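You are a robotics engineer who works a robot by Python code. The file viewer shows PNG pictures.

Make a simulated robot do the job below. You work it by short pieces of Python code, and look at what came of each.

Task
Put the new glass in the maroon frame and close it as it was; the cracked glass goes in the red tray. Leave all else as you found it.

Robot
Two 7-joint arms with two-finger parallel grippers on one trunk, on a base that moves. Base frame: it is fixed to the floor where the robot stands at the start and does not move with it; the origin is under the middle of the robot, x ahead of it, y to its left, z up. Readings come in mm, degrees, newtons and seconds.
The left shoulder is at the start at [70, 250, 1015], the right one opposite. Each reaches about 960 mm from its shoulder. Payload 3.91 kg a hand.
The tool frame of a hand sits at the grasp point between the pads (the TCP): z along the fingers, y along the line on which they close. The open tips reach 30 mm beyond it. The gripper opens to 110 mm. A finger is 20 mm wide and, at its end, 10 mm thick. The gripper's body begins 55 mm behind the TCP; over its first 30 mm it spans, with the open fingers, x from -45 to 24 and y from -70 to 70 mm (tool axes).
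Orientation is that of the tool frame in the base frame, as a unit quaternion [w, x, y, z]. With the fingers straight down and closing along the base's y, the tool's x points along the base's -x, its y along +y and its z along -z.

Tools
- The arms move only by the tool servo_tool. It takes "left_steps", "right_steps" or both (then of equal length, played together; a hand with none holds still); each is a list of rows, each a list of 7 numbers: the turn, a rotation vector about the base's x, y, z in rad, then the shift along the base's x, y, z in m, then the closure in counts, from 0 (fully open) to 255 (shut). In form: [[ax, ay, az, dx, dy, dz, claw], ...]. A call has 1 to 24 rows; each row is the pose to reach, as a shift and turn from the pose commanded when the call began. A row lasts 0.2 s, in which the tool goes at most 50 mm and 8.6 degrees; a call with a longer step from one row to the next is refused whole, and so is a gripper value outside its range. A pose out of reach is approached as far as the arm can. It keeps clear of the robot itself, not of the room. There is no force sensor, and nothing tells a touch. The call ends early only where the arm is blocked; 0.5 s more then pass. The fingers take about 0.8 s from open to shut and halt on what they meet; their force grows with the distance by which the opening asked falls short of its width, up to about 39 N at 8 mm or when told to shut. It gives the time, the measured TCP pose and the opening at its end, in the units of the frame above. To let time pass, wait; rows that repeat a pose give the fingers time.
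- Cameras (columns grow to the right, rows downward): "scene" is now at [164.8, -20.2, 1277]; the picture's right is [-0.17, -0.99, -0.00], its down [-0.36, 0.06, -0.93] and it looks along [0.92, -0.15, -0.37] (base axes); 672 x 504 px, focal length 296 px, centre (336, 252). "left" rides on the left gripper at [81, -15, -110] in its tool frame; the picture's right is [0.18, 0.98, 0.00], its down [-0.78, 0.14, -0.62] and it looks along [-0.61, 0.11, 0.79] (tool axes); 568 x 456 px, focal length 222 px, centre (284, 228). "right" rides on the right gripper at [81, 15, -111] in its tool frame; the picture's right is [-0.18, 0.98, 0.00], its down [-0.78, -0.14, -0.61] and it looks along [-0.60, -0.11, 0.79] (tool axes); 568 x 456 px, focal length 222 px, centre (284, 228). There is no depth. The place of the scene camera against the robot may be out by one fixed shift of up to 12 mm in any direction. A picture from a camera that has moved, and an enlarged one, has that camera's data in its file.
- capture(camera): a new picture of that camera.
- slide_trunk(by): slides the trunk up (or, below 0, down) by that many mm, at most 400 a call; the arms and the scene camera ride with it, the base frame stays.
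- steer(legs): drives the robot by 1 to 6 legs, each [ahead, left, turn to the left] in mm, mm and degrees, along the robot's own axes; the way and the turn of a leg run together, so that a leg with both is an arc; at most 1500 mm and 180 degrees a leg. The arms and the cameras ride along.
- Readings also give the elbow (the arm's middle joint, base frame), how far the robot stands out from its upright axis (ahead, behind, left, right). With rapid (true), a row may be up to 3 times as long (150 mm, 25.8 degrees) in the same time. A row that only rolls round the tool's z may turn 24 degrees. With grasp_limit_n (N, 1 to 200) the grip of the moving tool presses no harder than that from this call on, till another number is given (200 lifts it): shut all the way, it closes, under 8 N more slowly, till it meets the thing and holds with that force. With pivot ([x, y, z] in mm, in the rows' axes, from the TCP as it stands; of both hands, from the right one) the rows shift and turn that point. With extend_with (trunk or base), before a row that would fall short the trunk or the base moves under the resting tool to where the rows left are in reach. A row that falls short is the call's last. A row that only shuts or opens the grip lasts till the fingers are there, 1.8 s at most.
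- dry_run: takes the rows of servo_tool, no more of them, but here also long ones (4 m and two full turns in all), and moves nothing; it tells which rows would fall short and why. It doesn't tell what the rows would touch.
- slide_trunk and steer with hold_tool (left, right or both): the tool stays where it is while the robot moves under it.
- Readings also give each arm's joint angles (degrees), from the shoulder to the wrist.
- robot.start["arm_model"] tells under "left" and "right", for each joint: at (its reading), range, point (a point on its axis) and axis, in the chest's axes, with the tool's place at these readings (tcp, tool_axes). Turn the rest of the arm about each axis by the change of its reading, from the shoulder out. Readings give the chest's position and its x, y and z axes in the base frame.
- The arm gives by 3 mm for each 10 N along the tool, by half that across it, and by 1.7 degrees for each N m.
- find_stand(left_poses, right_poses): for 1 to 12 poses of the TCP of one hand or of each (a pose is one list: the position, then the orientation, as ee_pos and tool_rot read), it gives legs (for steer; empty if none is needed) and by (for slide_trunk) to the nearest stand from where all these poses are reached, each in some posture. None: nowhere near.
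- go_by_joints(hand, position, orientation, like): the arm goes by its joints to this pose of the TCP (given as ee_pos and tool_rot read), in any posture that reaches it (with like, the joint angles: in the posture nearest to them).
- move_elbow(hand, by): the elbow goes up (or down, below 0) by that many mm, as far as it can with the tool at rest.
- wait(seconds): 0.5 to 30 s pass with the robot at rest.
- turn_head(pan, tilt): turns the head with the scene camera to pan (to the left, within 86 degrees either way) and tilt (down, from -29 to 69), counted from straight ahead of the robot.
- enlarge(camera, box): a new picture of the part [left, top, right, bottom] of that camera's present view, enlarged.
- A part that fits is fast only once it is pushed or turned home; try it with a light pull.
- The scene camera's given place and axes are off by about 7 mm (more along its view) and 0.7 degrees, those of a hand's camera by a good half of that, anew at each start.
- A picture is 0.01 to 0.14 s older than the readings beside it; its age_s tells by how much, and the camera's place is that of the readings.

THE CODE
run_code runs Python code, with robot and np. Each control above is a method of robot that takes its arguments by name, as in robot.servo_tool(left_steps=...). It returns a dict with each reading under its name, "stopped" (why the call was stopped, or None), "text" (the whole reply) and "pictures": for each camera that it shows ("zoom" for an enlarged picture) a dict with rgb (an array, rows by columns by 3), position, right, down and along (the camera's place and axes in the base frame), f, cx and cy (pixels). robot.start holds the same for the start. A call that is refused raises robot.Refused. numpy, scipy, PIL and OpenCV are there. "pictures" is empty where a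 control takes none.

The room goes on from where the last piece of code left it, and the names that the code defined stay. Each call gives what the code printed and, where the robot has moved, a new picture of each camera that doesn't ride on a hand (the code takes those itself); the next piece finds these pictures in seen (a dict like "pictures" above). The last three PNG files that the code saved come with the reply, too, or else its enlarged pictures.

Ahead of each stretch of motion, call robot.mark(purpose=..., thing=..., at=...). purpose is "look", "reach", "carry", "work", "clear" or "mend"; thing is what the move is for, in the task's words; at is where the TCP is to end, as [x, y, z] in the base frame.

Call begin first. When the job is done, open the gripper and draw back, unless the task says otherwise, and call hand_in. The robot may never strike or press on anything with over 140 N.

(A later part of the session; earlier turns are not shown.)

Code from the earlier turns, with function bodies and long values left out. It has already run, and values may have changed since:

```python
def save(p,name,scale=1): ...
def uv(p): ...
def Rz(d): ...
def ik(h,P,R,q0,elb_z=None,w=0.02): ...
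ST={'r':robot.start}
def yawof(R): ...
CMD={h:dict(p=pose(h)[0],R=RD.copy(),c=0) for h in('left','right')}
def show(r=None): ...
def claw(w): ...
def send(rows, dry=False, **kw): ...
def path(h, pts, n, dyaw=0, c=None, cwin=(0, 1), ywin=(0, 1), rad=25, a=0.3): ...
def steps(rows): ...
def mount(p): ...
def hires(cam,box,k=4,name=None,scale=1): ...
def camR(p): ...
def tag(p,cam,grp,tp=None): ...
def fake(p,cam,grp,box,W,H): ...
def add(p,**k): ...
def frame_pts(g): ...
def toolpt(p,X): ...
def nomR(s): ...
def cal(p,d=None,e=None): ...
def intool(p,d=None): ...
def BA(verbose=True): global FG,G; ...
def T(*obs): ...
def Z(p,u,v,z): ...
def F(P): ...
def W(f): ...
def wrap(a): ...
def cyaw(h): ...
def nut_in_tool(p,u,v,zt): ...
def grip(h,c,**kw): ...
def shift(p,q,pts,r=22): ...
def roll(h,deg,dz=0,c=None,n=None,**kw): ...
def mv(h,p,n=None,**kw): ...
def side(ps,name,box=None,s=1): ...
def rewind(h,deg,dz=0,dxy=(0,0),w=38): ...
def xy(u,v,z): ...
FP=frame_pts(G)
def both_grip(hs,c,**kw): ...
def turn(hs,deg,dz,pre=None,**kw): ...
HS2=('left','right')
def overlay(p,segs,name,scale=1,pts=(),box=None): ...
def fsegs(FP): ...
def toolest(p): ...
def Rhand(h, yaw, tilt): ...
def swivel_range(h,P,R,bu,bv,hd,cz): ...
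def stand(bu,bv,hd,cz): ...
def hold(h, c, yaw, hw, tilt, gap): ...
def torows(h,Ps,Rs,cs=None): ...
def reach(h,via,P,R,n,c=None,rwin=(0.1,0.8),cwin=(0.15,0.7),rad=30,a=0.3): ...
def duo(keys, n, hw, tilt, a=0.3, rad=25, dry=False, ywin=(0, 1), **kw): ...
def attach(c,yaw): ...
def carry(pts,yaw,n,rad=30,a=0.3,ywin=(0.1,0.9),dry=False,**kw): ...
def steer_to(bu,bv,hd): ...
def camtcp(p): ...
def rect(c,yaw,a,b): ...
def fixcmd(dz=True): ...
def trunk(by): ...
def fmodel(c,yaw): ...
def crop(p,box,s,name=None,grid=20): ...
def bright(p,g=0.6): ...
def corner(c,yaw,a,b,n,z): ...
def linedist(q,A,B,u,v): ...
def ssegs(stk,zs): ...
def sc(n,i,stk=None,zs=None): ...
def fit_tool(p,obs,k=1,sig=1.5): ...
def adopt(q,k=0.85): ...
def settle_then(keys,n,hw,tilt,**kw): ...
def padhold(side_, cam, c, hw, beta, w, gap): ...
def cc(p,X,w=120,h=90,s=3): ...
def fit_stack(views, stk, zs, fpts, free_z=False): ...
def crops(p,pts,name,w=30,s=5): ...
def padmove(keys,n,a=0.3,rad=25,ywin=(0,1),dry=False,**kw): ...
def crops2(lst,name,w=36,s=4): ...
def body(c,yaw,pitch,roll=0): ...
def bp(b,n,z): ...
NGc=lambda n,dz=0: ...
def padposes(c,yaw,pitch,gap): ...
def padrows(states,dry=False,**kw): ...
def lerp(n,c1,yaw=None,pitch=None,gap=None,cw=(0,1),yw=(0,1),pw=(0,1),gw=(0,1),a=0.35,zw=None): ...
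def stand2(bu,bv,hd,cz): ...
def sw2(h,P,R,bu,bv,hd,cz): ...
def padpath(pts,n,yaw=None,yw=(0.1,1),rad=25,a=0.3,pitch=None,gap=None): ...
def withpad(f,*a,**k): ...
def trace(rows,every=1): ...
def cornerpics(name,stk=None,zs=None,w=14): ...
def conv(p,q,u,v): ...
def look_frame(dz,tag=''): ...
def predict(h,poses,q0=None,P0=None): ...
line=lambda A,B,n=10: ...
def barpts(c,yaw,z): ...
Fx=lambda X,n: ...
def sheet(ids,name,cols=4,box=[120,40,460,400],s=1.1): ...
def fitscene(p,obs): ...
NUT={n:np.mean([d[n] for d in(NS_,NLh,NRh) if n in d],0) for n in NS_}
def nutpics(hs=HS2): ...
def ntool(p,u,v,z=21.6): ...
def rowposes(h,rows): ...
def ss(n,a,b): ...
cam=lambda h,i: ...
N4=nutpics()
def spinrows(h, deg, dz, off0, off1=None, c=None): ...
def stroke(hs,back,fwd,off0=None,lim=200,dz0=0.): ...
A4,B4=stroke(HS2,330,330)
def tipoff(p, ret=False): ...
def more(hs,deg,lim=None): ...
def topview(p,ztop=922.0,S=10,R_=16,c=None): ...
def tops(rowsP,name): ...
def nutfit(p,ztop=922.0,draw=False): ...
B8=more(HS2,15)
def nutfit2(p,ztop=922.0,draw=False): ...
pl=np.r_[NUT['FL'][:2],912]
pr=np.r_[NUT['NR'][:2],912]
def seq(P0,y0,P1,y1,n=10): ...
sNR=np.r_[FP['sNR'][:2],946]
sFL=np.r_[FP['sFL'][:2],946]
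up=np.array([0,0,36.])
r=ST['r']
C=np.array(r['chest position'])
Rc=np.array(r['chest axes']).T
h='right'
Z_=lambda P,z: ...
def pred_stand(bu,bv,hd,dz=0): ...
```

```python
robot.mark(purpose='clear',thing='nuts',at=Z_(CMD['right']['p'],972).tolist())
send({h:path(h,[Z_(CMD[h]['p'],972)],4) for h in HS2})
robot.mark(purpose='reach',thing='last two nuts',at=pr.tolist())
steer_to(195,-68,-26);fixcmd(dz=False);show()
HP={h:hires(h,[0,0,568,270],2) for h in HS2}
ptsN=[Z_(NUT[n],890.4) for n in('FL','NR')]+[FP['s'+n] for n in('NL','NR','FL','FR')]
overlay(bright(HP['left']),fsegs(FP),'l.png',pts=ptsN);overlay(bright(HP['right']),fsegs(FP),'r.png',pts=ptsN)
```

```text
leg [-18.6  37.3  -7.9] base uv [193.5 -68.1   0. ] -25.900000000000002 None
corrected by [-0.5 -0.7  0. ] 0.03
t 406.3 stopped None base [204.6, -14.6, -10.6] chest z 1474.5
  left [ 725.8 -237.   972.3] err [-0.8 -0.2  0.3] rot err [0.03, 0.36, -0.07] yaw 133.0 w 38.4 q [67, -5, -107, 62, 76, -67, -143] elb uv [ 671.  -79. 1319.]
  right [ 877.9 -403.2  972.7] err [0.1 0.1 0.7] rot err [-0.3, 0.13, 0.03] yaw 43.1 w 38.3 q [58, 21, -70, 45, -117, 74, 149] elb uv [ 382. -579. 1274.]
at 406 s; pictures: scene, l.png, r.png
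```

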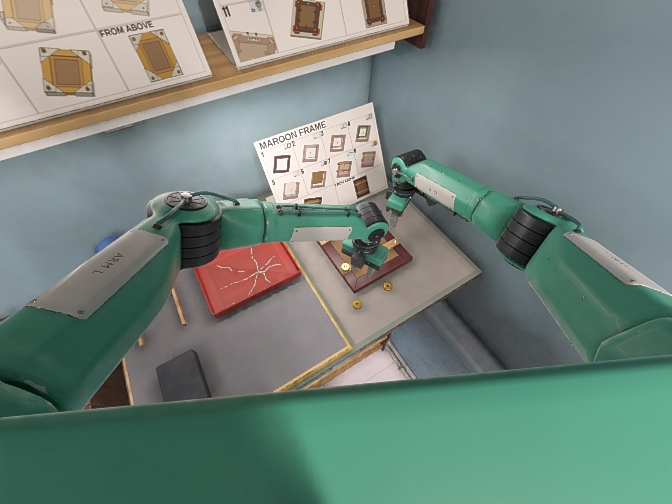

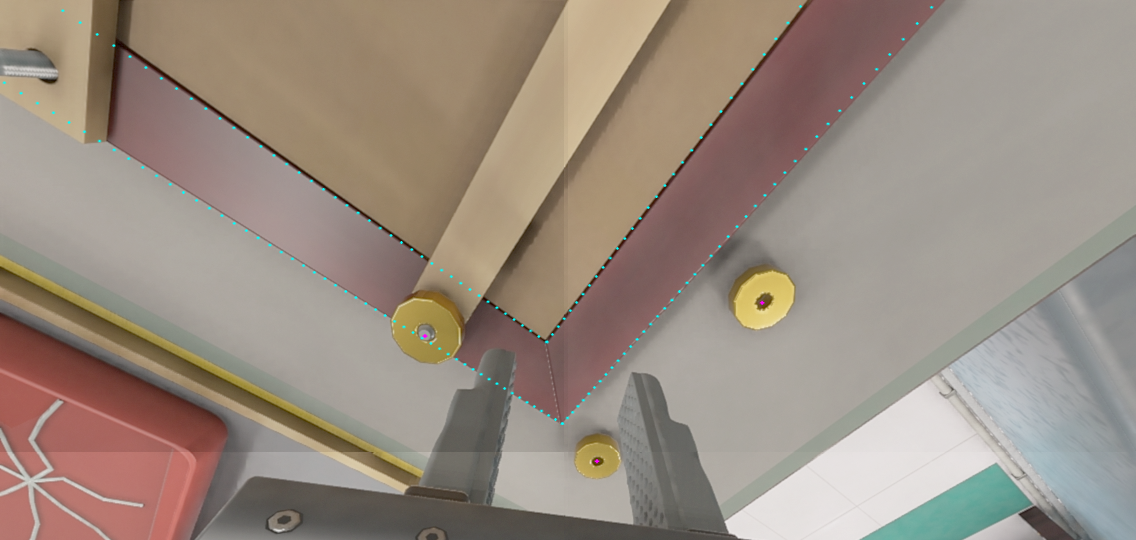

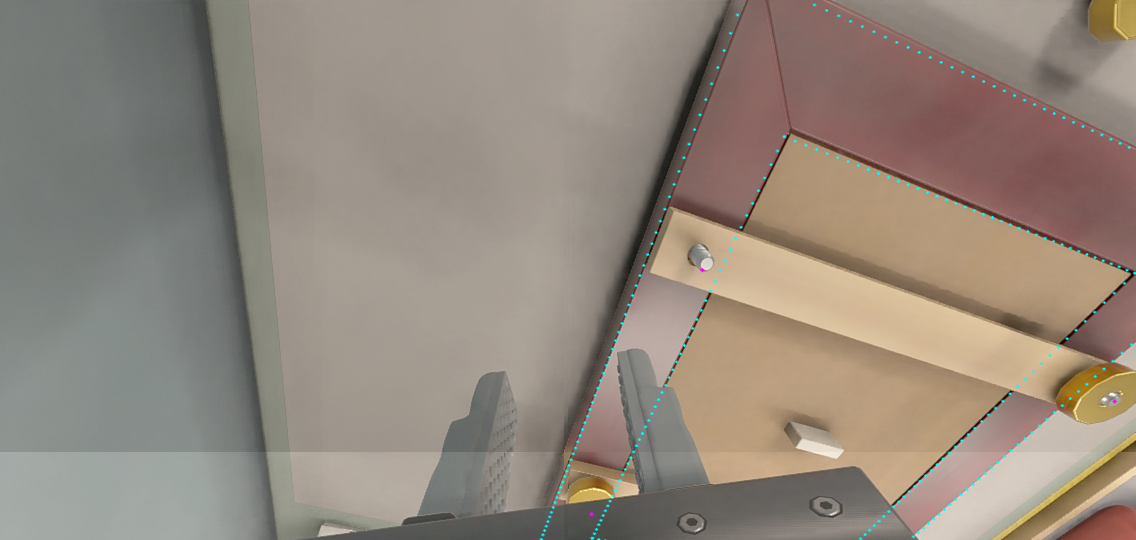

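```python
ql=fit_tool(HP['left'],[(FP['sNL'],426,334),(FP['iNL'],547,341),(FP['oNL'],562,424),(Z_(NUT['NR'],890.4),765,301),(Z_(NUT['FL'],890.4),597,461.5)],sig=1)
qr=fit_tool(HP['right'],[(FP['sNR'],706.5,263),(FP['iNR'],791,129.5),(FP['iNL'],1135,272),(FP['sNL'],1113,399)],sig=1)
for q in(ql,qr): adopt(q,0.7)
n=16;pw=xy(622,-535,962)
rl=path('left',[Z_(CMD['left']['p'],972)+0.01,Z_(pl,966),pl],n,dyaw=wrap(286.8-cyaw('left')),ywin=(0,0.6),c=claw(33),cwin=(0.1,0.6),rad=25)
rl[:,2]=np.radians(wrap(286.8-cyaw('left')))*ss(n,0,11)
rr=path('right',[pw],n,dyaw=106.8-cyaw('right'),c=claw(33))
rows={'left':rl,'right':rr};print([steps(rows[h]) for h in HS2]);trace({'left':rl})
def clearance(rows):
    PO={h:rowposes(h,rows[h]) for h in HS2};m=[]
    pts=[[x,y,-100] for x in(-50,28) for y in(-20,20)]+[[x,y,-100] for x in(-28,28) for y in(-78,-40,0,40,78)]+[[x,y,-110] for x in(65,100) for y in(-33,0,33)]
    for a,b in zip(PO['left'],PO['right']):
        A=np.array([a[0]+a[1]@p for p in pts]);B=np.array([b[0]+b[1]@p for p in pts]);m.append(int(np.linalg.norm(A[:,None,:2]-B[None,:,:2],axis=2).min()))
    return m
print(clearance(rows),min(x[0][1] for x in predict('right',rowposes('right',rr))))
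```

```text
left true-cmd [-0.52, 0.79, -0.83] [0.02, 0.21, 0.03] max res px 1.1
right true-cmd [2.64, 0.34, 1.38] [-0.0, -0.0, 0.64] max res px 1.0
[(np.float64(10.9), np.float64(20.9)), (np.float64(13.2), np.float64(5.7))]
0 l [[662, -404, 941], [654, -409, 941], [621, -429, 941], [613, -434, 941]]
1 l [[657, -398, 941], [649, -404, 941], [621, -429, 941], [613, -436, 941]]
2 l [[647, -389, 940], [641, -397, 940], [620, -429, 940], [614, -437, 940]]
3 l [[632, -380, 940], [630, -390, 940], [619, -426, 940], [617, -436, 940]]
4 l [[615, -373, 939], [615, -383, 939], [618, -420, 939], [619, -430, 939]]
5 l [[597, -369, 938], [601, -378, 938], [616, -411, 938], [620, -420, 938]]
6 l [[581, -368, 937], [588, -375, 937], [612, -400, 937], [620, -407, 937]]
7 l [[568, -369, 935], [577, -373, 935], [607, -388, 935], [616, -393, 935]]
8 l [[559, -369, 930], [569, -371, 930], [601, -378, 930], [611, -380, 930]]
9 l [[554, -370, 920], [564, -371, 920], [597, -372, 920], [607, -372, 920]]
10 l [[553, -371, 910], [563, -371, 910], [596, -370, 910], [606, -370, 910]]
11 l [[553, -371, 899], [563, -371, 899], [596, -370, 899], [606, -370, 899]]
12 l [[553, -371, 891], [563, -371, 891], [596, -370, 891], [606, -370, 891]]
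13 l [[553, -371, 886], [563, -371, 886], [596, -370, 886], [606, -370, 886]]
14 l [[553, -371, 882], [563, -371, 882], [596, -370, 882], [606, -370, 882]]
15 l [[553, -371, 881], [563, -371, 881], [596, -370, 881], [606, -370, 881]]
[47, 49, 40, 63, 56, 64, 55, 76, 86, 88, 90, 79, 72, 68, 66, 65] -641.0
at 406 s; pictures: none, as the robot has not moved
```

```python
robot.mark(purpose='reach',thing='nut for the far-left stud',at=pl.tolist())
send(rows,rapid=True);show();N0=nutpics(['left']);save(N0['left'],'n.png');print(nutfit2(N0['left'],890.4))
```

```text
t 410.5 stopped None base [204.7, -14.6, -10.6] chest z 1474.6
  left [ 656.8 -203.7  913.2] err [-0.2  0.6  1.2] rot err [-0.07, -0.09, -0.45] yaw -73.6 w 33.3 q [52, 1, -96, 71, 54, -73, 15] elb uv [ 641.  -21. 1225.]
  right [ 739.6 -351.9  960.7] err [-1.5  0.  -1.3] rot err [0.02, -0.16, -0.38] yaw 106.4 w 33.4 q [52, 37, -80, 83, -119, 73, 110] elb uv [ 282. -641. 1274.]
(3.04, 19.9, [1.47, -2.0])
at 411 s; pictures: scene, n.png
```

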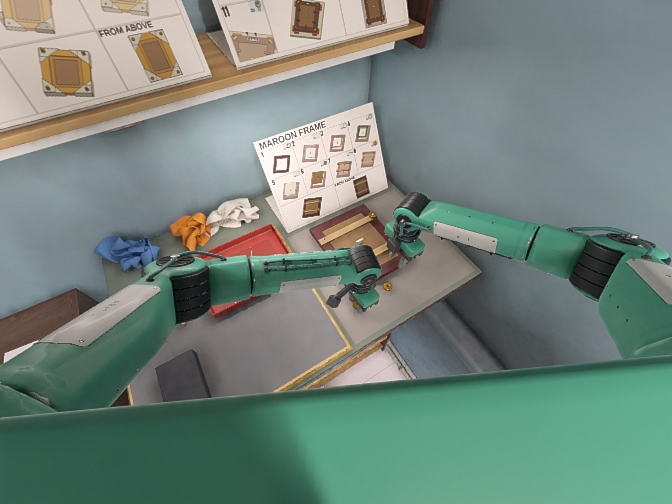

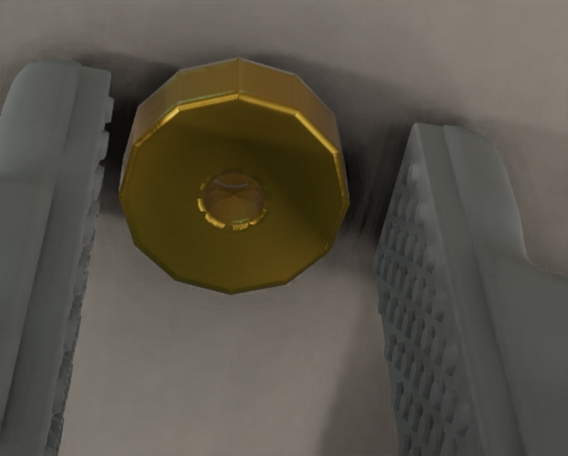

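```python
send({'left':[[0,0,0,*(CMD['left']['R']@[1.2,-1.8,0]/1000),claw(29)]]});grip('left',255)
N1=nutpics(['left']);o=nutfit2(N1['left'],CMD['left']['p'][2]-21.6);print(o);NO={'left':o[2]};save(N1['left'],'n.png')
n=24;hl=Z_(FP['sFL'],982)
rl=path('left',[CMD['left']['p']+[0,0,62],hl],n,rad=30,a=0.25);rl[:,2]=np.radians(186)*ss(n,9,24)
k0=7;rr=np.vstack([np.tile([0,0,0,0,0,0,CMD['right']['c']],(k0,1)),path('right',[Z_(pr,958),pr],n-k0,rad=22)])
rows={'left':rl,'right':rr};print([steps(rows[h]) for h in HS2],clearance(rows))
for h in HS2: o=predict(h,rowposes(h,rows[h]));print(h,min(x[0][1] for x in o),o[-1])
print([uv(P).round().astype(int).tolist() for P,_ in rowposes('left',rl)][:14])
```

```text
(2.85, 20.0, [-0.4, -0.04])
[(np.float64(15.8), np.float64(18.6)), (np.float64(9.0), np.float64(0.0))] [66, 66, 66, 66, 66, 66, 66, 63, 58, 53, 44, 39, 18, 13, 23, 32, 10, 22, 30, 61, 74, 75, 79, 81]
left -77.0 (array([ 638.,  -77., 1258.]), array([ 55.,  -6., -61.,  36.,  45., -79., 161.]))
right -643.0 (array([ 272., -628., 1243.]), array([  46.,   36.,  -83.,   86., -125.,   69.,  117.]))
[[578, -369, 913], [578, -369, 917], [578, -369, 924], [578, -369, 933], [578, -369, 945], [581, -370, 959], [591, -371, 971], [606, -372, 975], [622, -374, 976], [638, -376, 976], [653, -377, 977], [669, -379, 977], [685, -380, 978], [701, -382, 978]]
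at 412 s; pictures: scene, n.png
```

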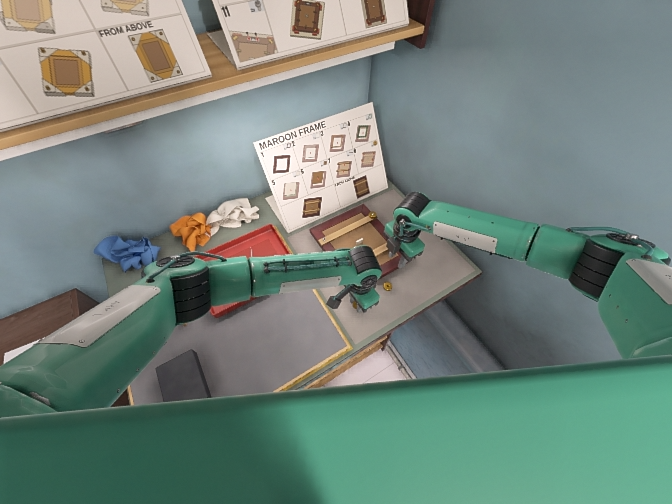

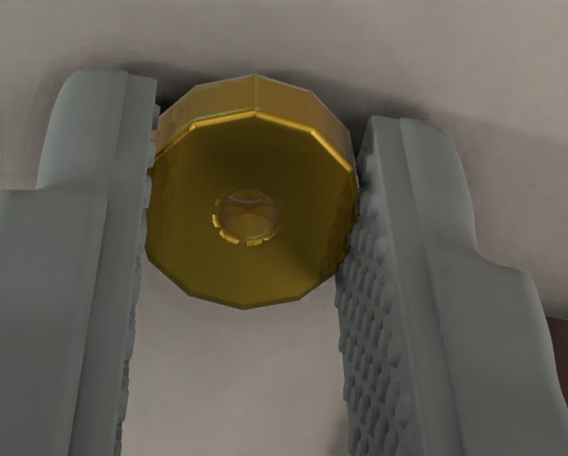

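```python
best=[]
for a_ in(9,10,11,12):
  for k0 in(10,12,14):
    for nl in(18,20):
        rl=path('left',[CMD['left']['p']+[0,0,62],hl],nl,rad=30,a=0.28);rl=np.vstack([rl,np.tile(rl[-1],(n-nl,1))]);rl[:,2]=np.radians(186)*ss(n,a_,24)
        rr=np.vstack([np.tile([0,0,0,0,0,0,CMD['right']['c']],(k0,1)),path('right',[Z_(pr,958),pr],n-k0,rad=22)])
        R_={'left':rl,'right':rr};best.append((min(clearance(R_)),a_,k0,nl,steps(rl),steps(rr),R_))
best.sort(key=lambda x:-x[0]);print([b[:6] for b in best[:6]]);rows=best[0][6];print(clearance(rows))
```

```text
[(55, 12, 10, 18, (np.float64(22.0), np.float64(23.0)), (np.float64(10.9), np.float64(0.0))), (54, 11, 12, 18, (np.float64(22.0), np.float64(21.4)), (np.float64(12.7), np.float64(0.0))), (54, 12, 12, 18, (np.float64(22.0), np.float64(23.0)), (np.float64(12.7), np.float64(0.0))), (54, 12, 14, 18, (np.float64(22.0), np.float64(23.0)), (np.float64(15.3), np.float64(0.0))), (53, 10, 14, 18, (np.float64(22.0), np.float64(19.8)), (np.float64(15.3), np.float64(0.0))), (52, 10, 12, 18, (np.float64(22.0), np.float64(19.8)), (np.float64(12.7), np.float64(0.0)))]
[66, 66, 66, 66, 66, 65, 61, 58, 55, 61, 70, 67, 70, 55, 62, 67, 78, 55, 62, 62, 88, 80, 80, 81]
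at 412 s; pictures: none, as the robot has not moved
```

```python
robot.mark(purpose='carry',thing='nut for the far-left stud',at=Z_(FP['sFL'],947).tolist())
send(rows,rapid=True);show();N2=nutpics();side([N2['left'],N2['right']],'n.png');print(nutfit2(N2['right'],890.4))
```

```text
t 417.9 stopped None base [204.7, -14.6, -10.6] chest z 1474.0
  left [ 885.6 -164.3  984. ] err [-0.2  1.5  2. ] rot err [0.51, 0.35, -0.37] yaw 112.4 w 23.1 q [58, -4, -71, 38, 54, -78, 164] elb uv [ 654.  -70. 1271.]
  right [ 684.  -309.4  911.1] err [-2.9  0.3 -0.9] rot err [0.02, -0.16, -0.38] yaw 106.4 w 33.4 q [46, 36, -82, 87, -126, 70, 118] elb uv [ 265. -627. 1242.]
(2.86, 20.8, [-0.43, 0.12])
at 418 s; pictures: scene, n.png
```

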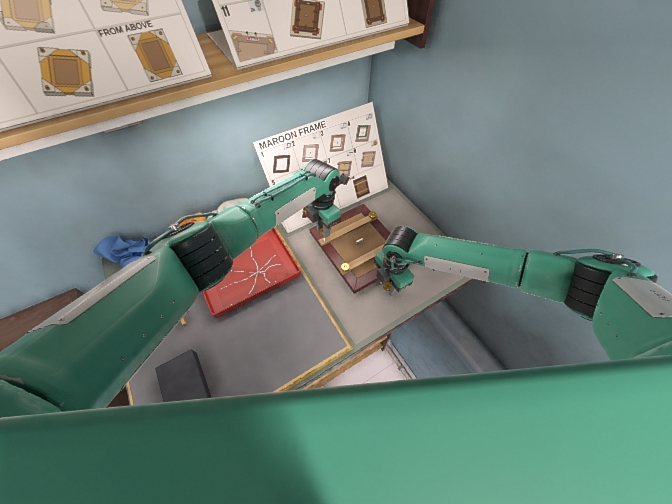

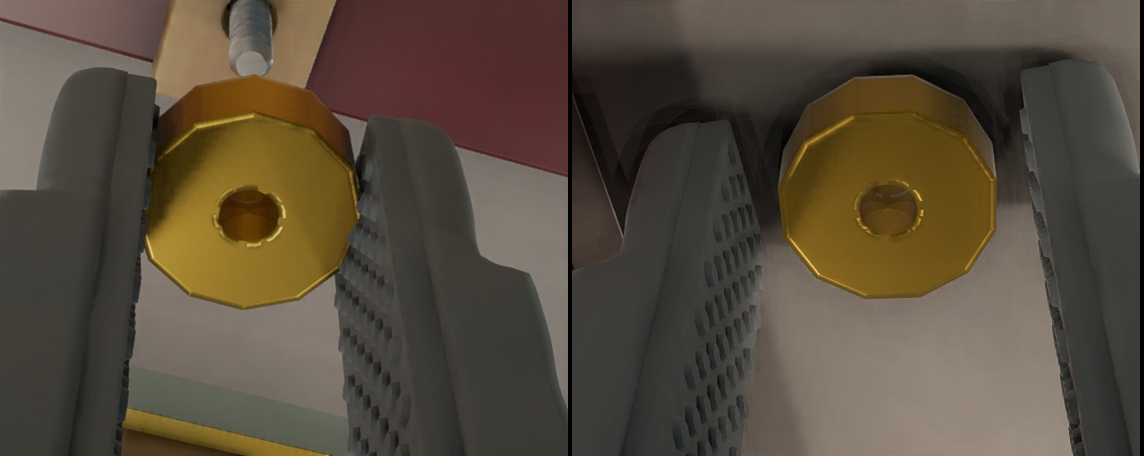

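```python
grip('right',255);N1=nutpics(['right']);o=nutfit2(N1['right'],CMD['right']['p'][2]-21.6);NO['right']=o[2];print(NO)
n=22;hr=Z_(FP['sNR'],980)
rr=path('right',[CMD['right']['p']+[0,0,55],hr],16,rad=28);rr=np.vstack([rr,np.tile(rr[-1],(n-16,1))]);rr[:,2]=np.radians(260)*ss(n,6,22)
rows={'left':np.tile([0,0,0,0,0,0,255.],(n,1)),'right':rr};print(steps(rr),clearance(rows));o=predict('right',rowposes('right',rr));print(min(x[0][1] for x in o),o[-1])
HL_=hires('left',[160,60,440,250],3);overlay(bright(HL_),fsegs(FP),'l.png',pts=[FP['sFL']]);crops2([(HL_,FP['sFL']),(HL_,FP['iFL']),(HL_,FP['oFL'])],'c1.png',w=30,s=5)
```

```text
{'left': [-0.4, -0.04], 'right': [-0.58, -0.06]}
(np.float64(17.8), np.float64(24.2)) [81, 81, 81, 80, 78, 72, 67, 62, 60, 64, 69, 50, 30, 34, 31, 56, 50, 60, 51, 52, 59, 62]
-644.0 (array([ 364., -634., 1337.]), array([  68.,   30.,  -99.,   64., -100.,   64., -160.]))
[374.4 347.9] [238.9 217.4] [118.7 291.7]
at 419 s; pictures: scene, l.png, c1.png
```

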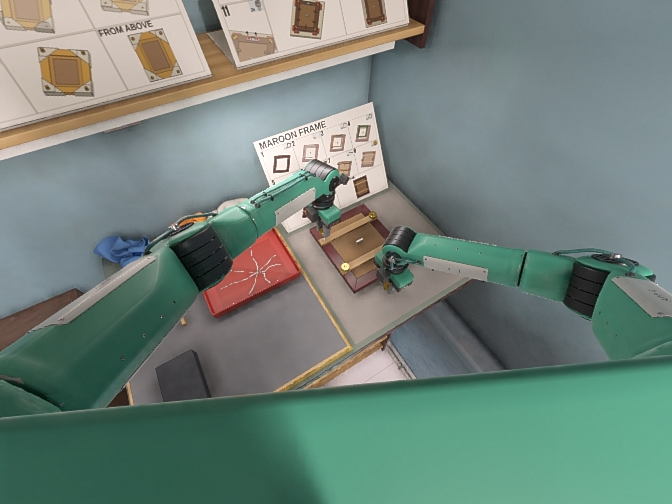

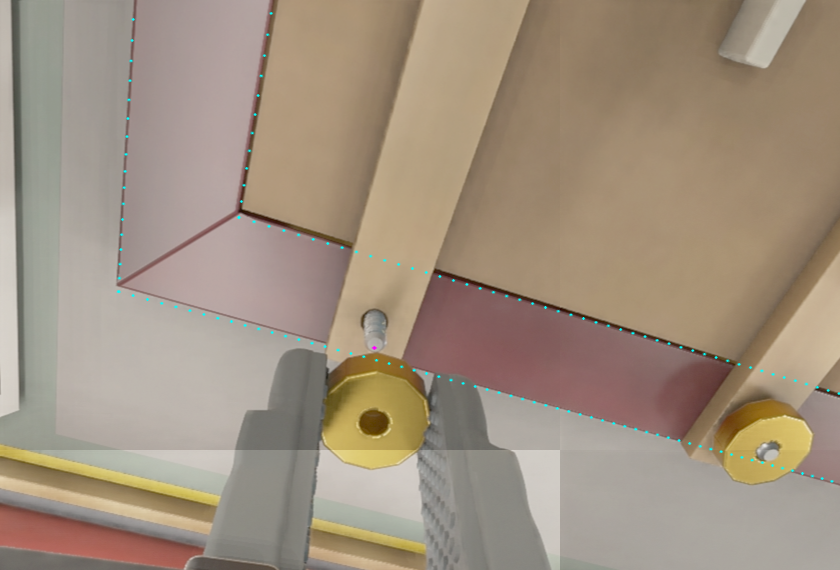

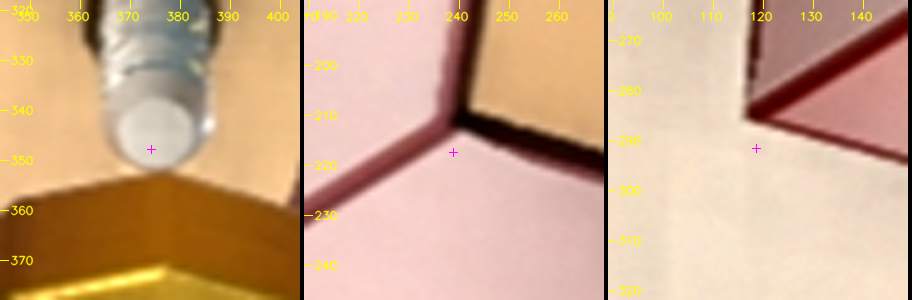

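```python
ql=fit_tool(HL_,[(FP['sFL'],375,344.7),(FP['iFL'],239.5,212),(FP['oFL'],116.5,285.7),(FP['sNL'],768,453.5)],sig=1)
s_=ql['Rt'].T@(FP['sFL']-ql['P']);print('stud in tool',s_.round(2).tolist(),ntool(HL_,375,344.7,57.1).tolist())
# the nut's bottom centre must come over the stud
nb=ql['P']+ql['Rt']@[NO['left'][0],NO['left'][1],31.6];d=(FP['sFL']-nb);print('shift',d.round(2).tolist());d[2]=0
assert np.linalg.norm(d)<3.5
CMD['left']['p'][2]+=0.7*(ql['P'][2]-ql['cp'][2])
p=CMD['left']['p']+d;rl=path('left',[Z_(p,972),Z_(p,951.5)],11,rad=4,a=0.42);rows['left']=np.vstack([rl,np.tile(rl[-1],(n-11,1))])
robot.mark(purpose='carry',thing='nut for the near-right stud',at=Z_(FP['sNR'],947).tolist())
send(rows,rapid=True);show();N3=nutpics();side([N3['left'],N3['right']],'n.png')
HR_=hires('right',[160,60,440,250],3);overlay(bright(HR_),fsegs(FP),'l.png',pts=[FP['sNR']]);crops2([(HR_,FP['sNR']),(HR_,FP['iNR']),(HR_,FP['oNR'])],'c1.png',w=30,s=5)
```

```text
left true-cmd [-0.22, 0.8, 1.54] [0.27, 0.57, 0.29] max res px 1.2
stud in tool [1.3, -0.32, 58.64] [1.85, -0.1, 57.1]
shift [0.65, -1.33, -27.06]
t 423.5 stopped None base [204.7, -14.6, -10.6] chest z 1474.1
  left [ 885.8 -167.1  952.4] err [-0.7  0.   0.9] rot err [0.44, 0.67, -0.21] yaw 112.6 w 23.1 q [58, -8, -71, 28, 54, -73, 160] elb uv [ 634.  -87. 1265.]
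  right [ 820.6 -382.2  979.6] err [-1.5  0.9 -0.4] rot err [-0.36, 0.32, -0.49] yaw 6.3 w 22.9 q [67, 30, -98, 65, -101, 65, -158] elb uv [ 358. -630. 1335.]
[367.7 356.1] [365.8 155. ] [206.7  74.3]
at 423 s; pictures: scene, n.png, l.png, c1.png
```

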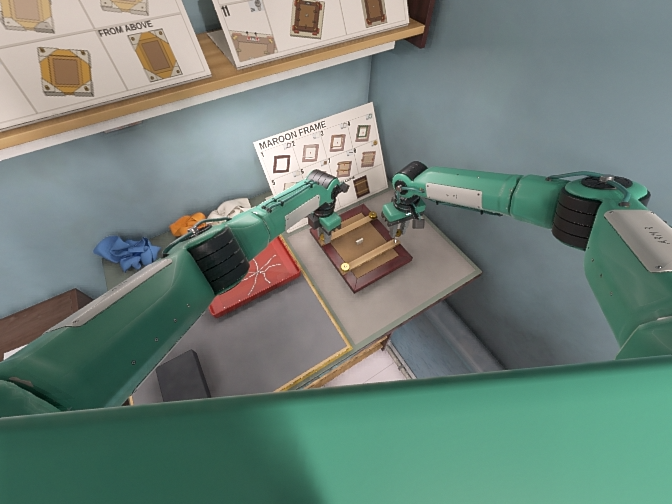

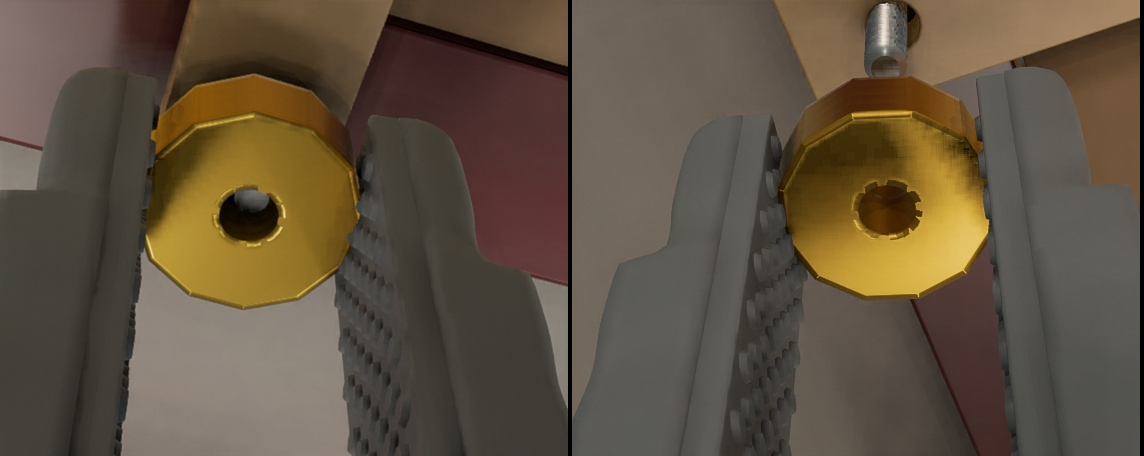

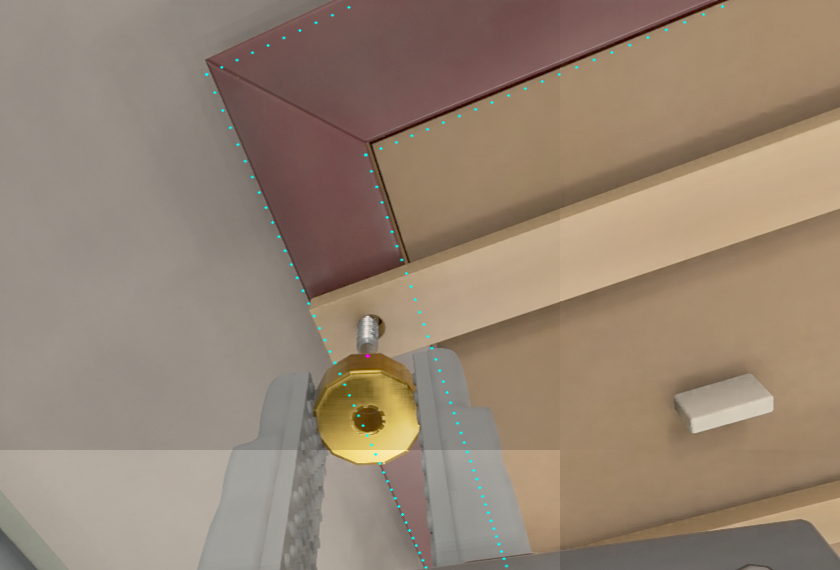

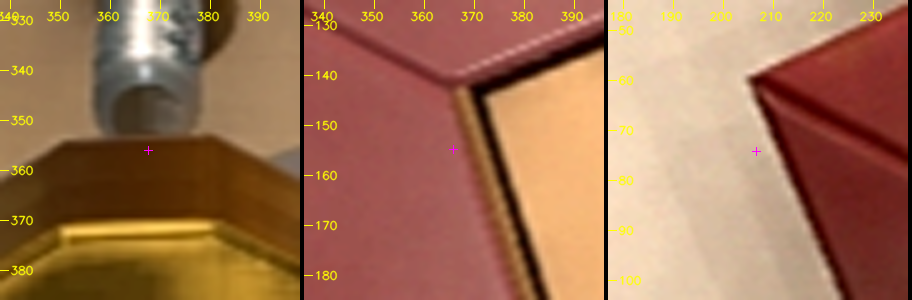

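```python
qr=fit_tool(HR_,[(FP['sNR'],367.5,349.7),(FP['iNR'],366,142.5),(FP['oNR'],205.3,59.7)],sig=1)
s_=qr['Rt'].T@(FP['sNR']-qr['P']);print('stud in tool',s_.round(2).tolist(),ntool(HR_,367.5,349.7,55.1).tolist())
nb=qr['P']+qr['Rt']@[NO['right'][0],NO['right'][1],31.6];d=(FP['sNR']-nb);print('shift',d.round(2).tolist());d[2]=0
assert np.linalg.norm(d)<3.5
CMD['right']['p'][2]+=0.6*(qr['P'][2]-qr['cp'][2])
p=CMD['right']['p']+d
send({'right':path('right',[Z_(p,971),Z_(p,951.5)],10,rad=4,a=0.42)});show();N3=nutpics();side([N3['left'],N3['right']],'n.png')
```

```text
right true-cmd [2.58, 0.22, -1.65] [-0.3, 0.15, -0.17] max res px 1.1
stud in tool [2.41, 0.34, 53.47] [1.36, 0.05, 55.1]
shift [-3.08, -0.06, -21.86]
t 425.6 stopped None base [204.7, -14.6, -10.6] chest z 1473.2
  left [ 885.8 -167.1  952.5] err [-0.7  0.   1. ] rot err [0.44, 0.67, -0.21] yaw 112.6 w 23.1 q [58, -8, -71, 28, 54, -73, 160] elb uv [ 634.  -87. 1265.]
  right [ 818.1 -382.8  953.5] err [-0.9  0.4  2. ] rot err [-0.36, 0.32, -0.73] yaw 6.1 w 22.9 q [65, 29, -98, 62, -102, 63, -160] elb uv [ 361. -627. 1323.]
at 426 s; pictures: scene, n.png
```

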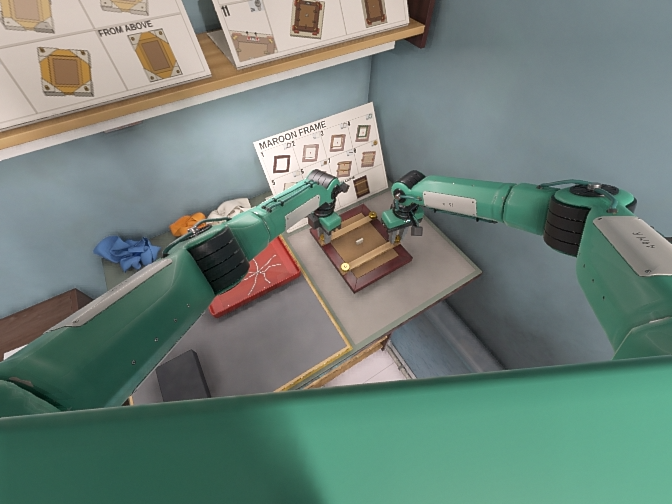

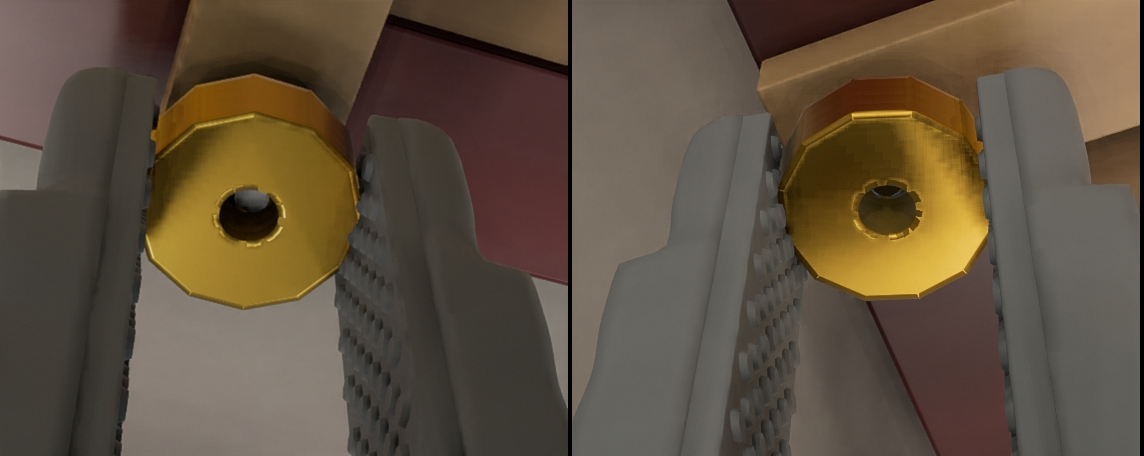

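```python
CMD['left']['p'][2]-=0.5;CMD['right']['p'][2]+=1.4
robot.mark(purpose='work',thing='nuts',at=Z_(FP['sNR'],943).tolist())
send({h:path(h,[Z_(CMD[h]['p'],946.8)],4) for h in HS2});show();N4b=nutpics()
sheet([N4['left'],N4b['left'],N4['right'],N4b['right']],'a.png');print([nutfit2(x[h],CMD[h]['p'][2]-21.6) for h in HS2 for x in(N4,N4b)])
AX={h:CMD[h]['p']+CMD[h]['R']@[NO[h][0],NO[h][1],0] for h in HS2}
rows={h:spinrows(h,-322,-0.7,NO[h]) for h in HS2};print([steps(rows[h]) for h in HS2],[predict(h,rowposes(h,rows[h]))[-1] for h in HS2],clearance(rows))
```

```text
t 426.5 stopped None base [204.7, -14.6, -10.6] chest z 1473.3
  left [ 885.7 -167.1  949.3] err [-0.8  0.   2.5] rot err [0.48, 0.51, -0.37] yaw 112.4 w 23.1 q [58, -9, -71, 27, 54, -72, 159] elb uv [ 629.  -94. 1270.]
  right [ 817.7 -383.   947.8] err [-1.3  0.2  1. ] rot err [-0.14, 0.45, -0.49] yaw 6.3 w 22.9 q [65, 29, -98, 61, -101, 62, -160] elb uv [ 360. -627. 1319.]
[(-1.69, 9.1, [-0.81, 0.03]), (-1.51, 14.0, [-0.41, -0.04]), (-1.62, 9.4, [-1.01, -0.05]), (-1.48, 29.5, [-0.54, -0.07])]
[(np.float64(0.2), np.float64(21.2)), (np.float64(0.2), np.float64(21.2))] [(array([ 640., -103., 1286.]), array([  61.,   -9.,  -88.,   24.,   71.,  -67., -162.])), (array([ 338., -602., 1255.]), array([  52.,   27.,  -72.,   60., -119.,   73.,  156.]))] [57, 41, 47, 44, 45, 44, 44, 48, 55, 70, 91, 93, 93, 88, 93, 94, 98, 92, 91]
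at 427 s; pictures: scene, a.png
```

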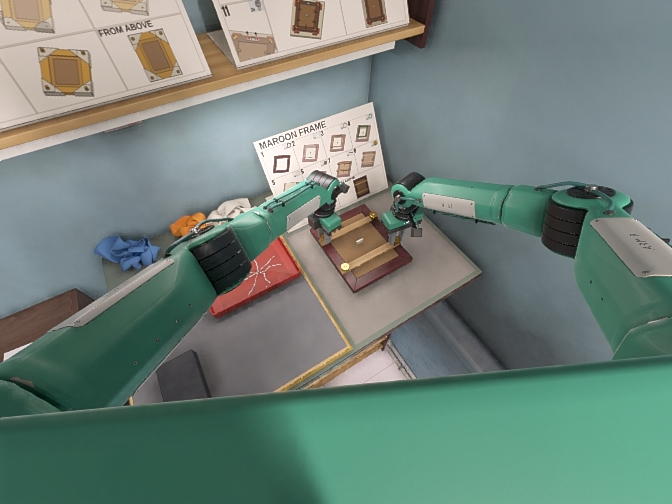

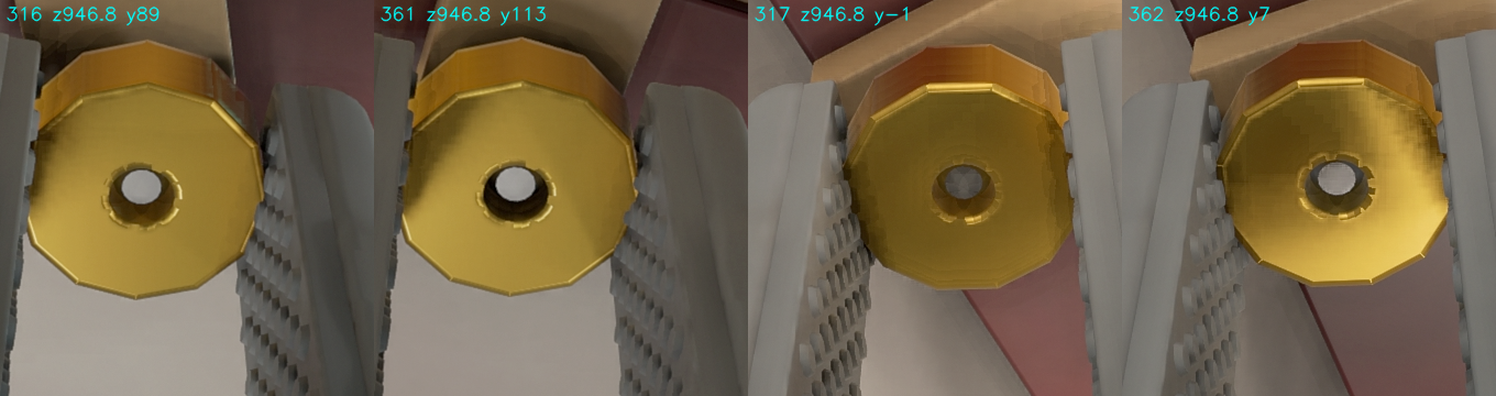

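```python
send(rows,rapid=True);show();C1=nutpics();sheet([N4b['left'],C1['left'],N4b['right'],C1['right']],'a.png');print([nutfit2(C1[h],CMD[h]['p'][2]-21.6) for h in HS2])
```

```text
t 430.8 stopped None base [204.7, -14.6, -10.6] chest z 1475.0
  left [ 886.4 -167.3  948.3] err [-0.3 -0.3  2.2] rot err [-0.16, 0.28, -0.35] yaw 150.5 w 23.1 q [61, -8, -85, 27, 68, -68, -161] elb uv [ 640.  -92. 1284.]
  right [ 817.2 -382.9  946.1] err [-2.   0.6  0. ] rot err [-0.15, 0.06, -0.03] yaw 44.8 w 22.9 q [53, 28, -73, 61, -118, 73, 157] elb uv [ 335. -605. 1260.]
[(-0.8, 6.0, [-0.49, 0.01]), (-0.97, 22.9, [-0.58, -0.04])]
at 431 s; pictures: scene, a.png
```

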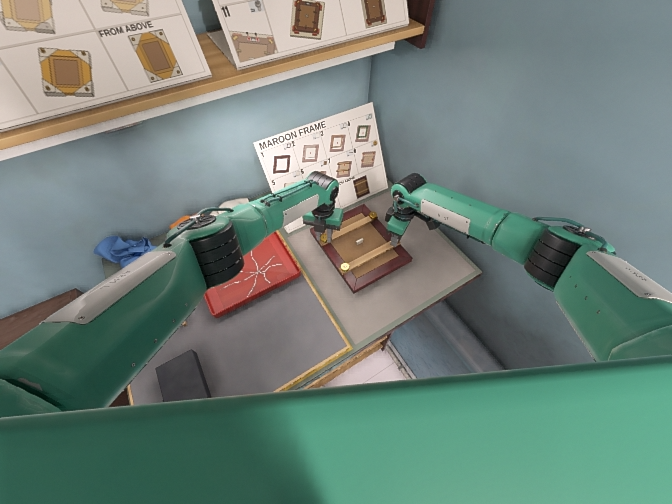

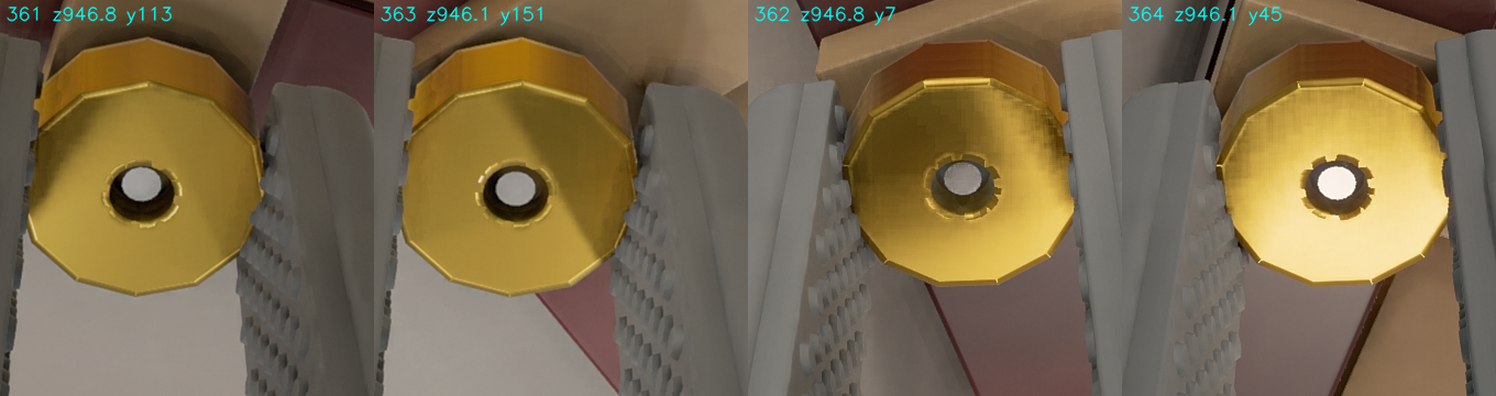

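```python
CC=[]
for i in range(3):
    a_,b_=stroke(HS2,322,322,off0=NO if i==0 else None,dz0=0.3 if i==0 else 0.);CC.append((a_,b_))
    m=[nutfit2(x[h],922+3.1-0.9*i-(0.9 if x is b_ else 0)) for h in HS2 for x in(a_,b_)];print(i,m,uv(ST['r']['right_elbow']).round())
show();sheet([x[h] for h in HS2 for x in(CC[0][1],CC[1][1],CC[2][1],B4)],'a.png')
```

```text
0 [(-0.76, 6.2, [-0.5, 0.13]), (0.22, 21.7, [0.5, 0.03]), (-0.69, 22.3, [-0.66, -0.51]), (0.14, 8.3, [-1.25, -0.2])] [ 338. -605. 1259.]
1 [(0.16, 21.9, [0.72, -0.36]), (1.21, 6.0, [0.71, 0.09]), (0.12, 7.4, [-1.78, -0.66]), (1.08, 21.4, [-1.67, -0.19])] [ 335. -608. 1262.]
2 [(1.34, 7.0, [0.12, -0.22]), (2.44, 22.1, [1.2, -0.05]), (1.23, 21.3, [-1.97, -0.07]), (2.12, 8.3, [-0.95, -0.11])] [ 337. -604. 1261.]
t 459.4 stopped None base [204.7, -14.6, -10.6] chest z 1474.4
  left [ 884.  -166.3  945.5] err [-2.4  0.4  1.8] rot err [0.06, 0.69, -0.23] yaw 150.6 w 22.9 q [61, -8, -86, 27, 69, -68, -161] elb uv [ 641.  -95. 1284.]
  right [ 818.2 -382.6  942.6] err [-1.4  0.5 -1.1] rot err [-0.42, -0.17, -0.39] yaw 44.4 w 23.3 q [53, 28, -75, 60, -118, 72, 158] elb uv [ 337. -604. 1261.]
at 459 s; pictures: scene, a.png
```

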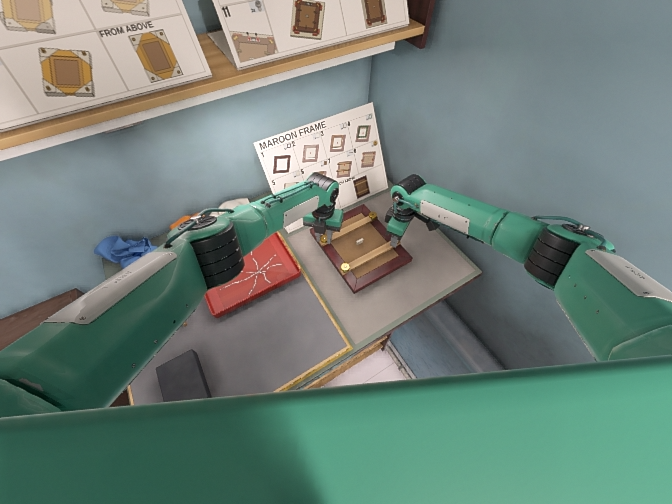

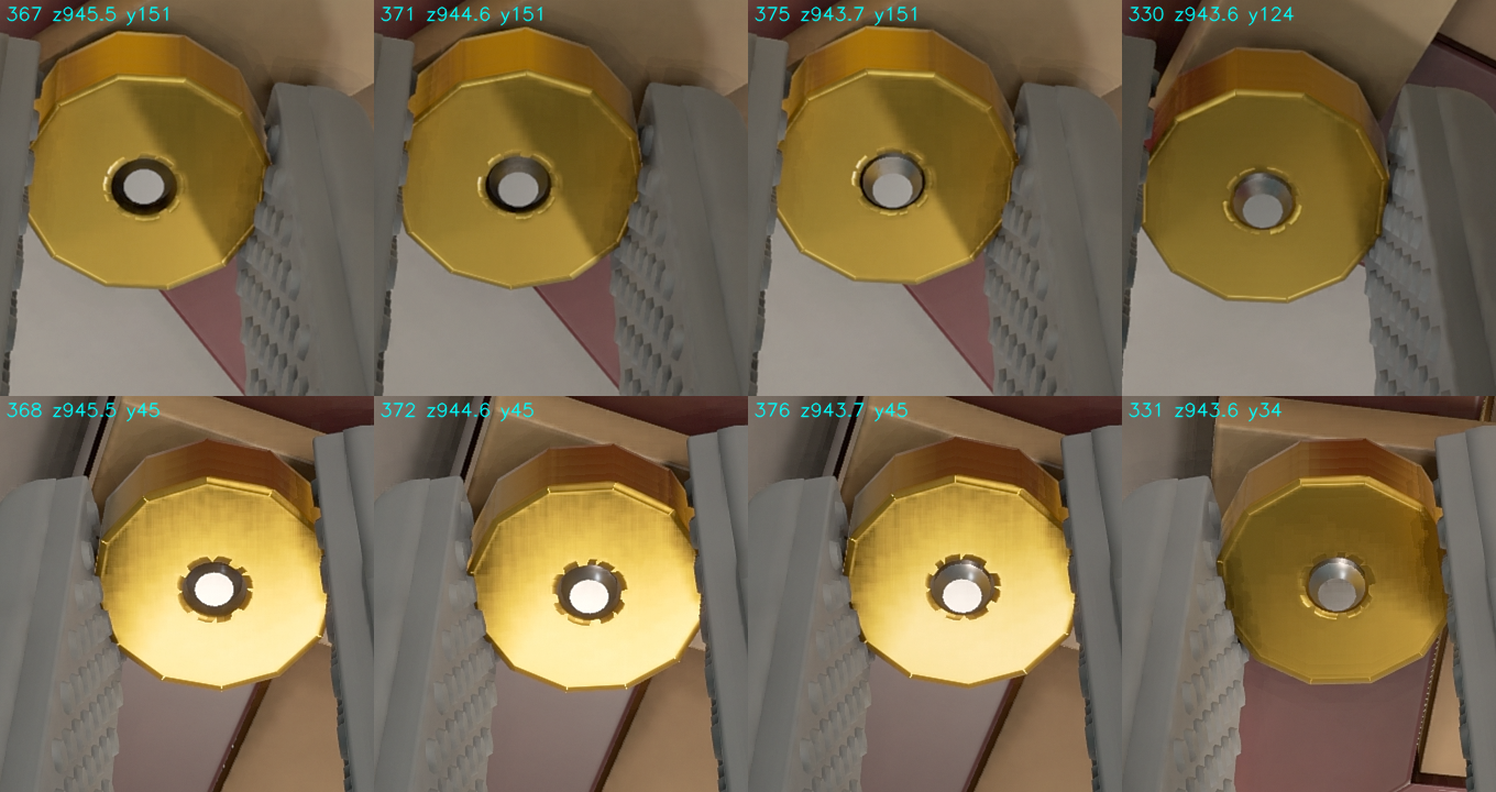

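```python
R={}
for h,dz in(('left',-1.0),('right',1.6)):
    r_=spinrows(h,250,dz,(0,0),c=claw(38));o=np.zeros((1,7));o[0,6]=claw(38);R[h]=np.vstack([o,r_])
assert not send(R,rapid=True)['stopped']
CMD['left']['p'][2]+=1.0;CMD['right']['p'][2]-=1.6;D0=nutpics()
R={}
for h in HS2:
    r_=spinrows(h,-170,-0.42,(0,0),c=255);o=np.zeros((1,7));o[0,6]=255;R[h]=np.vstack([o,r_])
assert not send(R,rapid=True)['stopped'];D1=nutpics();show()
D2=more(HS2,40);show()
print([nutfit2(x[h]) for h in HS2 for x in(D0,D1,D2)]);sheet([x[h] for h in HS2 for x in(D0,D1,D2,B8)],'a.png')
```

```text
t 466.0 stopped None base [204.6, -14.6, -10.6] chest z 1474.4
  left [ 885.2 -166.2  943.4] err [-1.2  0.5  0.1] rot err [-0.41, 0.06, -0.23] yaw -129.4 w 24.8 q [60, -8, -84, 28, 67, -68, -80] elb uv [ 640.  -91. 1278.]
  right [ 817.4 -381.9  944.1] err [-2.2  1.2  0.8] rot err [-0.06, -0.36, -0.34] yaw 124.5 w 24.7 q [57, 29, -83, 61, -112, 68, 80] elb uv [ 341. -617. 1281.]
t 467.4 stopped None base [204.7, -14.7, -10.6] chest z 1475.8
  left [ 886.6 -166.8  942.7] err [ 0.2 -0.1 -0.5] rot err [-0.48, 0.19, -0.36] yaw -169.6 w 23.8 q [61, -8, -87, 27, 70, -67, -121] elb uv [ 641.  -92. 1286.]
  right [ 816.  -384.7  943.3] err [-3.6 -1.6  0.1] rot err [-0.25, -0.07, -0.48] yaw 84.3 w 23.7 q [55, 28, -79, 61, -115, 70, 119] elb uv [ 342. -611. 1275.]
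[(2.22, 21.1, [-0.41, 1.23]), (-2.27, 11.1, [0.26, 0.12]), (2.55, 3.7, [-0.62, 0.07]), (-2.05, 7.4, [-0.77, 0.5]), (2.53, 28.3, [0.02, -0.01]), (2.2, 18.9, [-1.65, 0.11])]
at 467 s; pictures: scene, a.png
```

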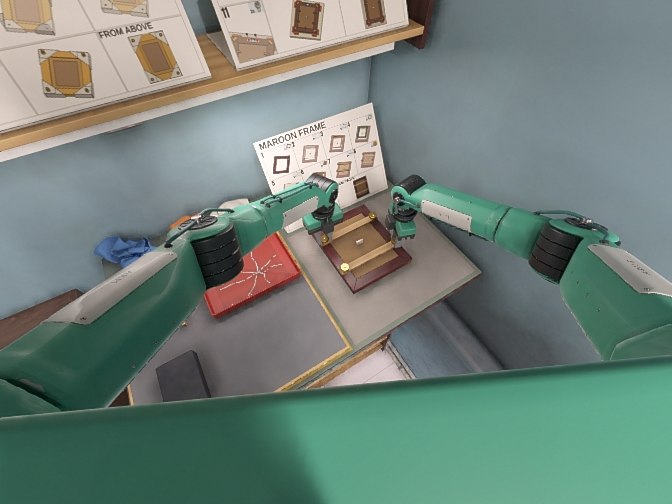

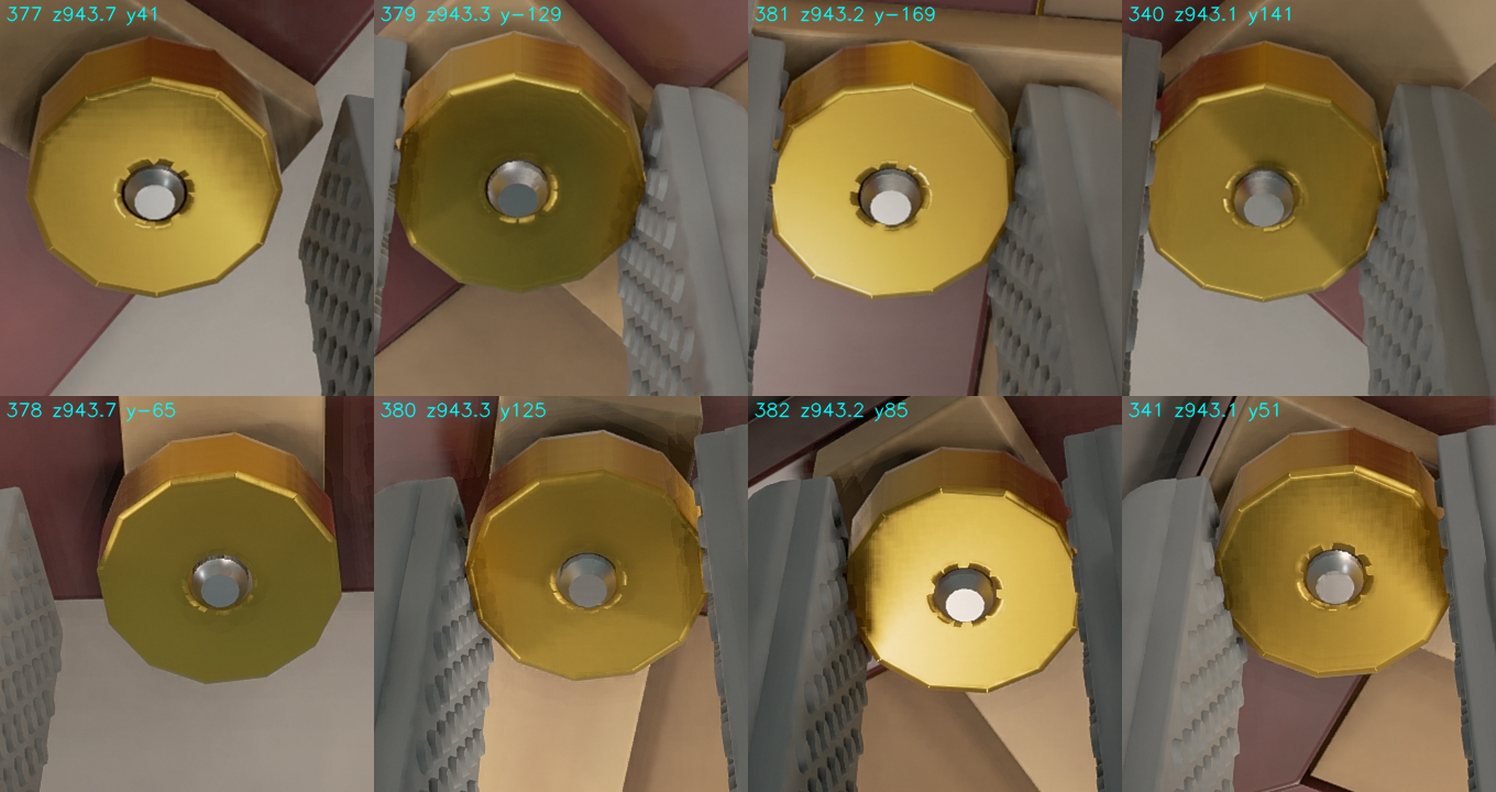

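```python
D3=more(HS2,20);show();print([nutfit2(x[h]) for h in HS2 for x in(D2,D3)]);tops([[D1[h],D2[h],D3[h]] for h in HS2],'a.png')
```

```text
t 468.4 stopped None base [204.7, -14.6, -10.6] chest z 1475.7
  left [ 885.5 -166.7  943.8] err [-0.9  0.   0.7] rot err [-0.07, 0.58, 0.71] yaw 171.5 w 23.0 q [61, -9, -86, 25, 70, -67, -141] elb uv [ 638.  -96. 1284.]
  right [ 818.6 -382.6  943.9] err [-1.   0.5  0.8] rot err [-0.25, -0.03, 0.39] yaw 65.2 w 23.5 q [54, 28, -77, 61, -116, 71, 138] elb uv [ 338. -608. 1266.]
[(2.55, 3.7, [-0.62, 0.07]), (2.46, 14.9, [-1.18, 0.08]), (2.2, 18.9, [-1.65, 0.11]), (2.0, 0.6, [-0.19, 0.03])]
at 468 s; pictures: scene, a.png
```

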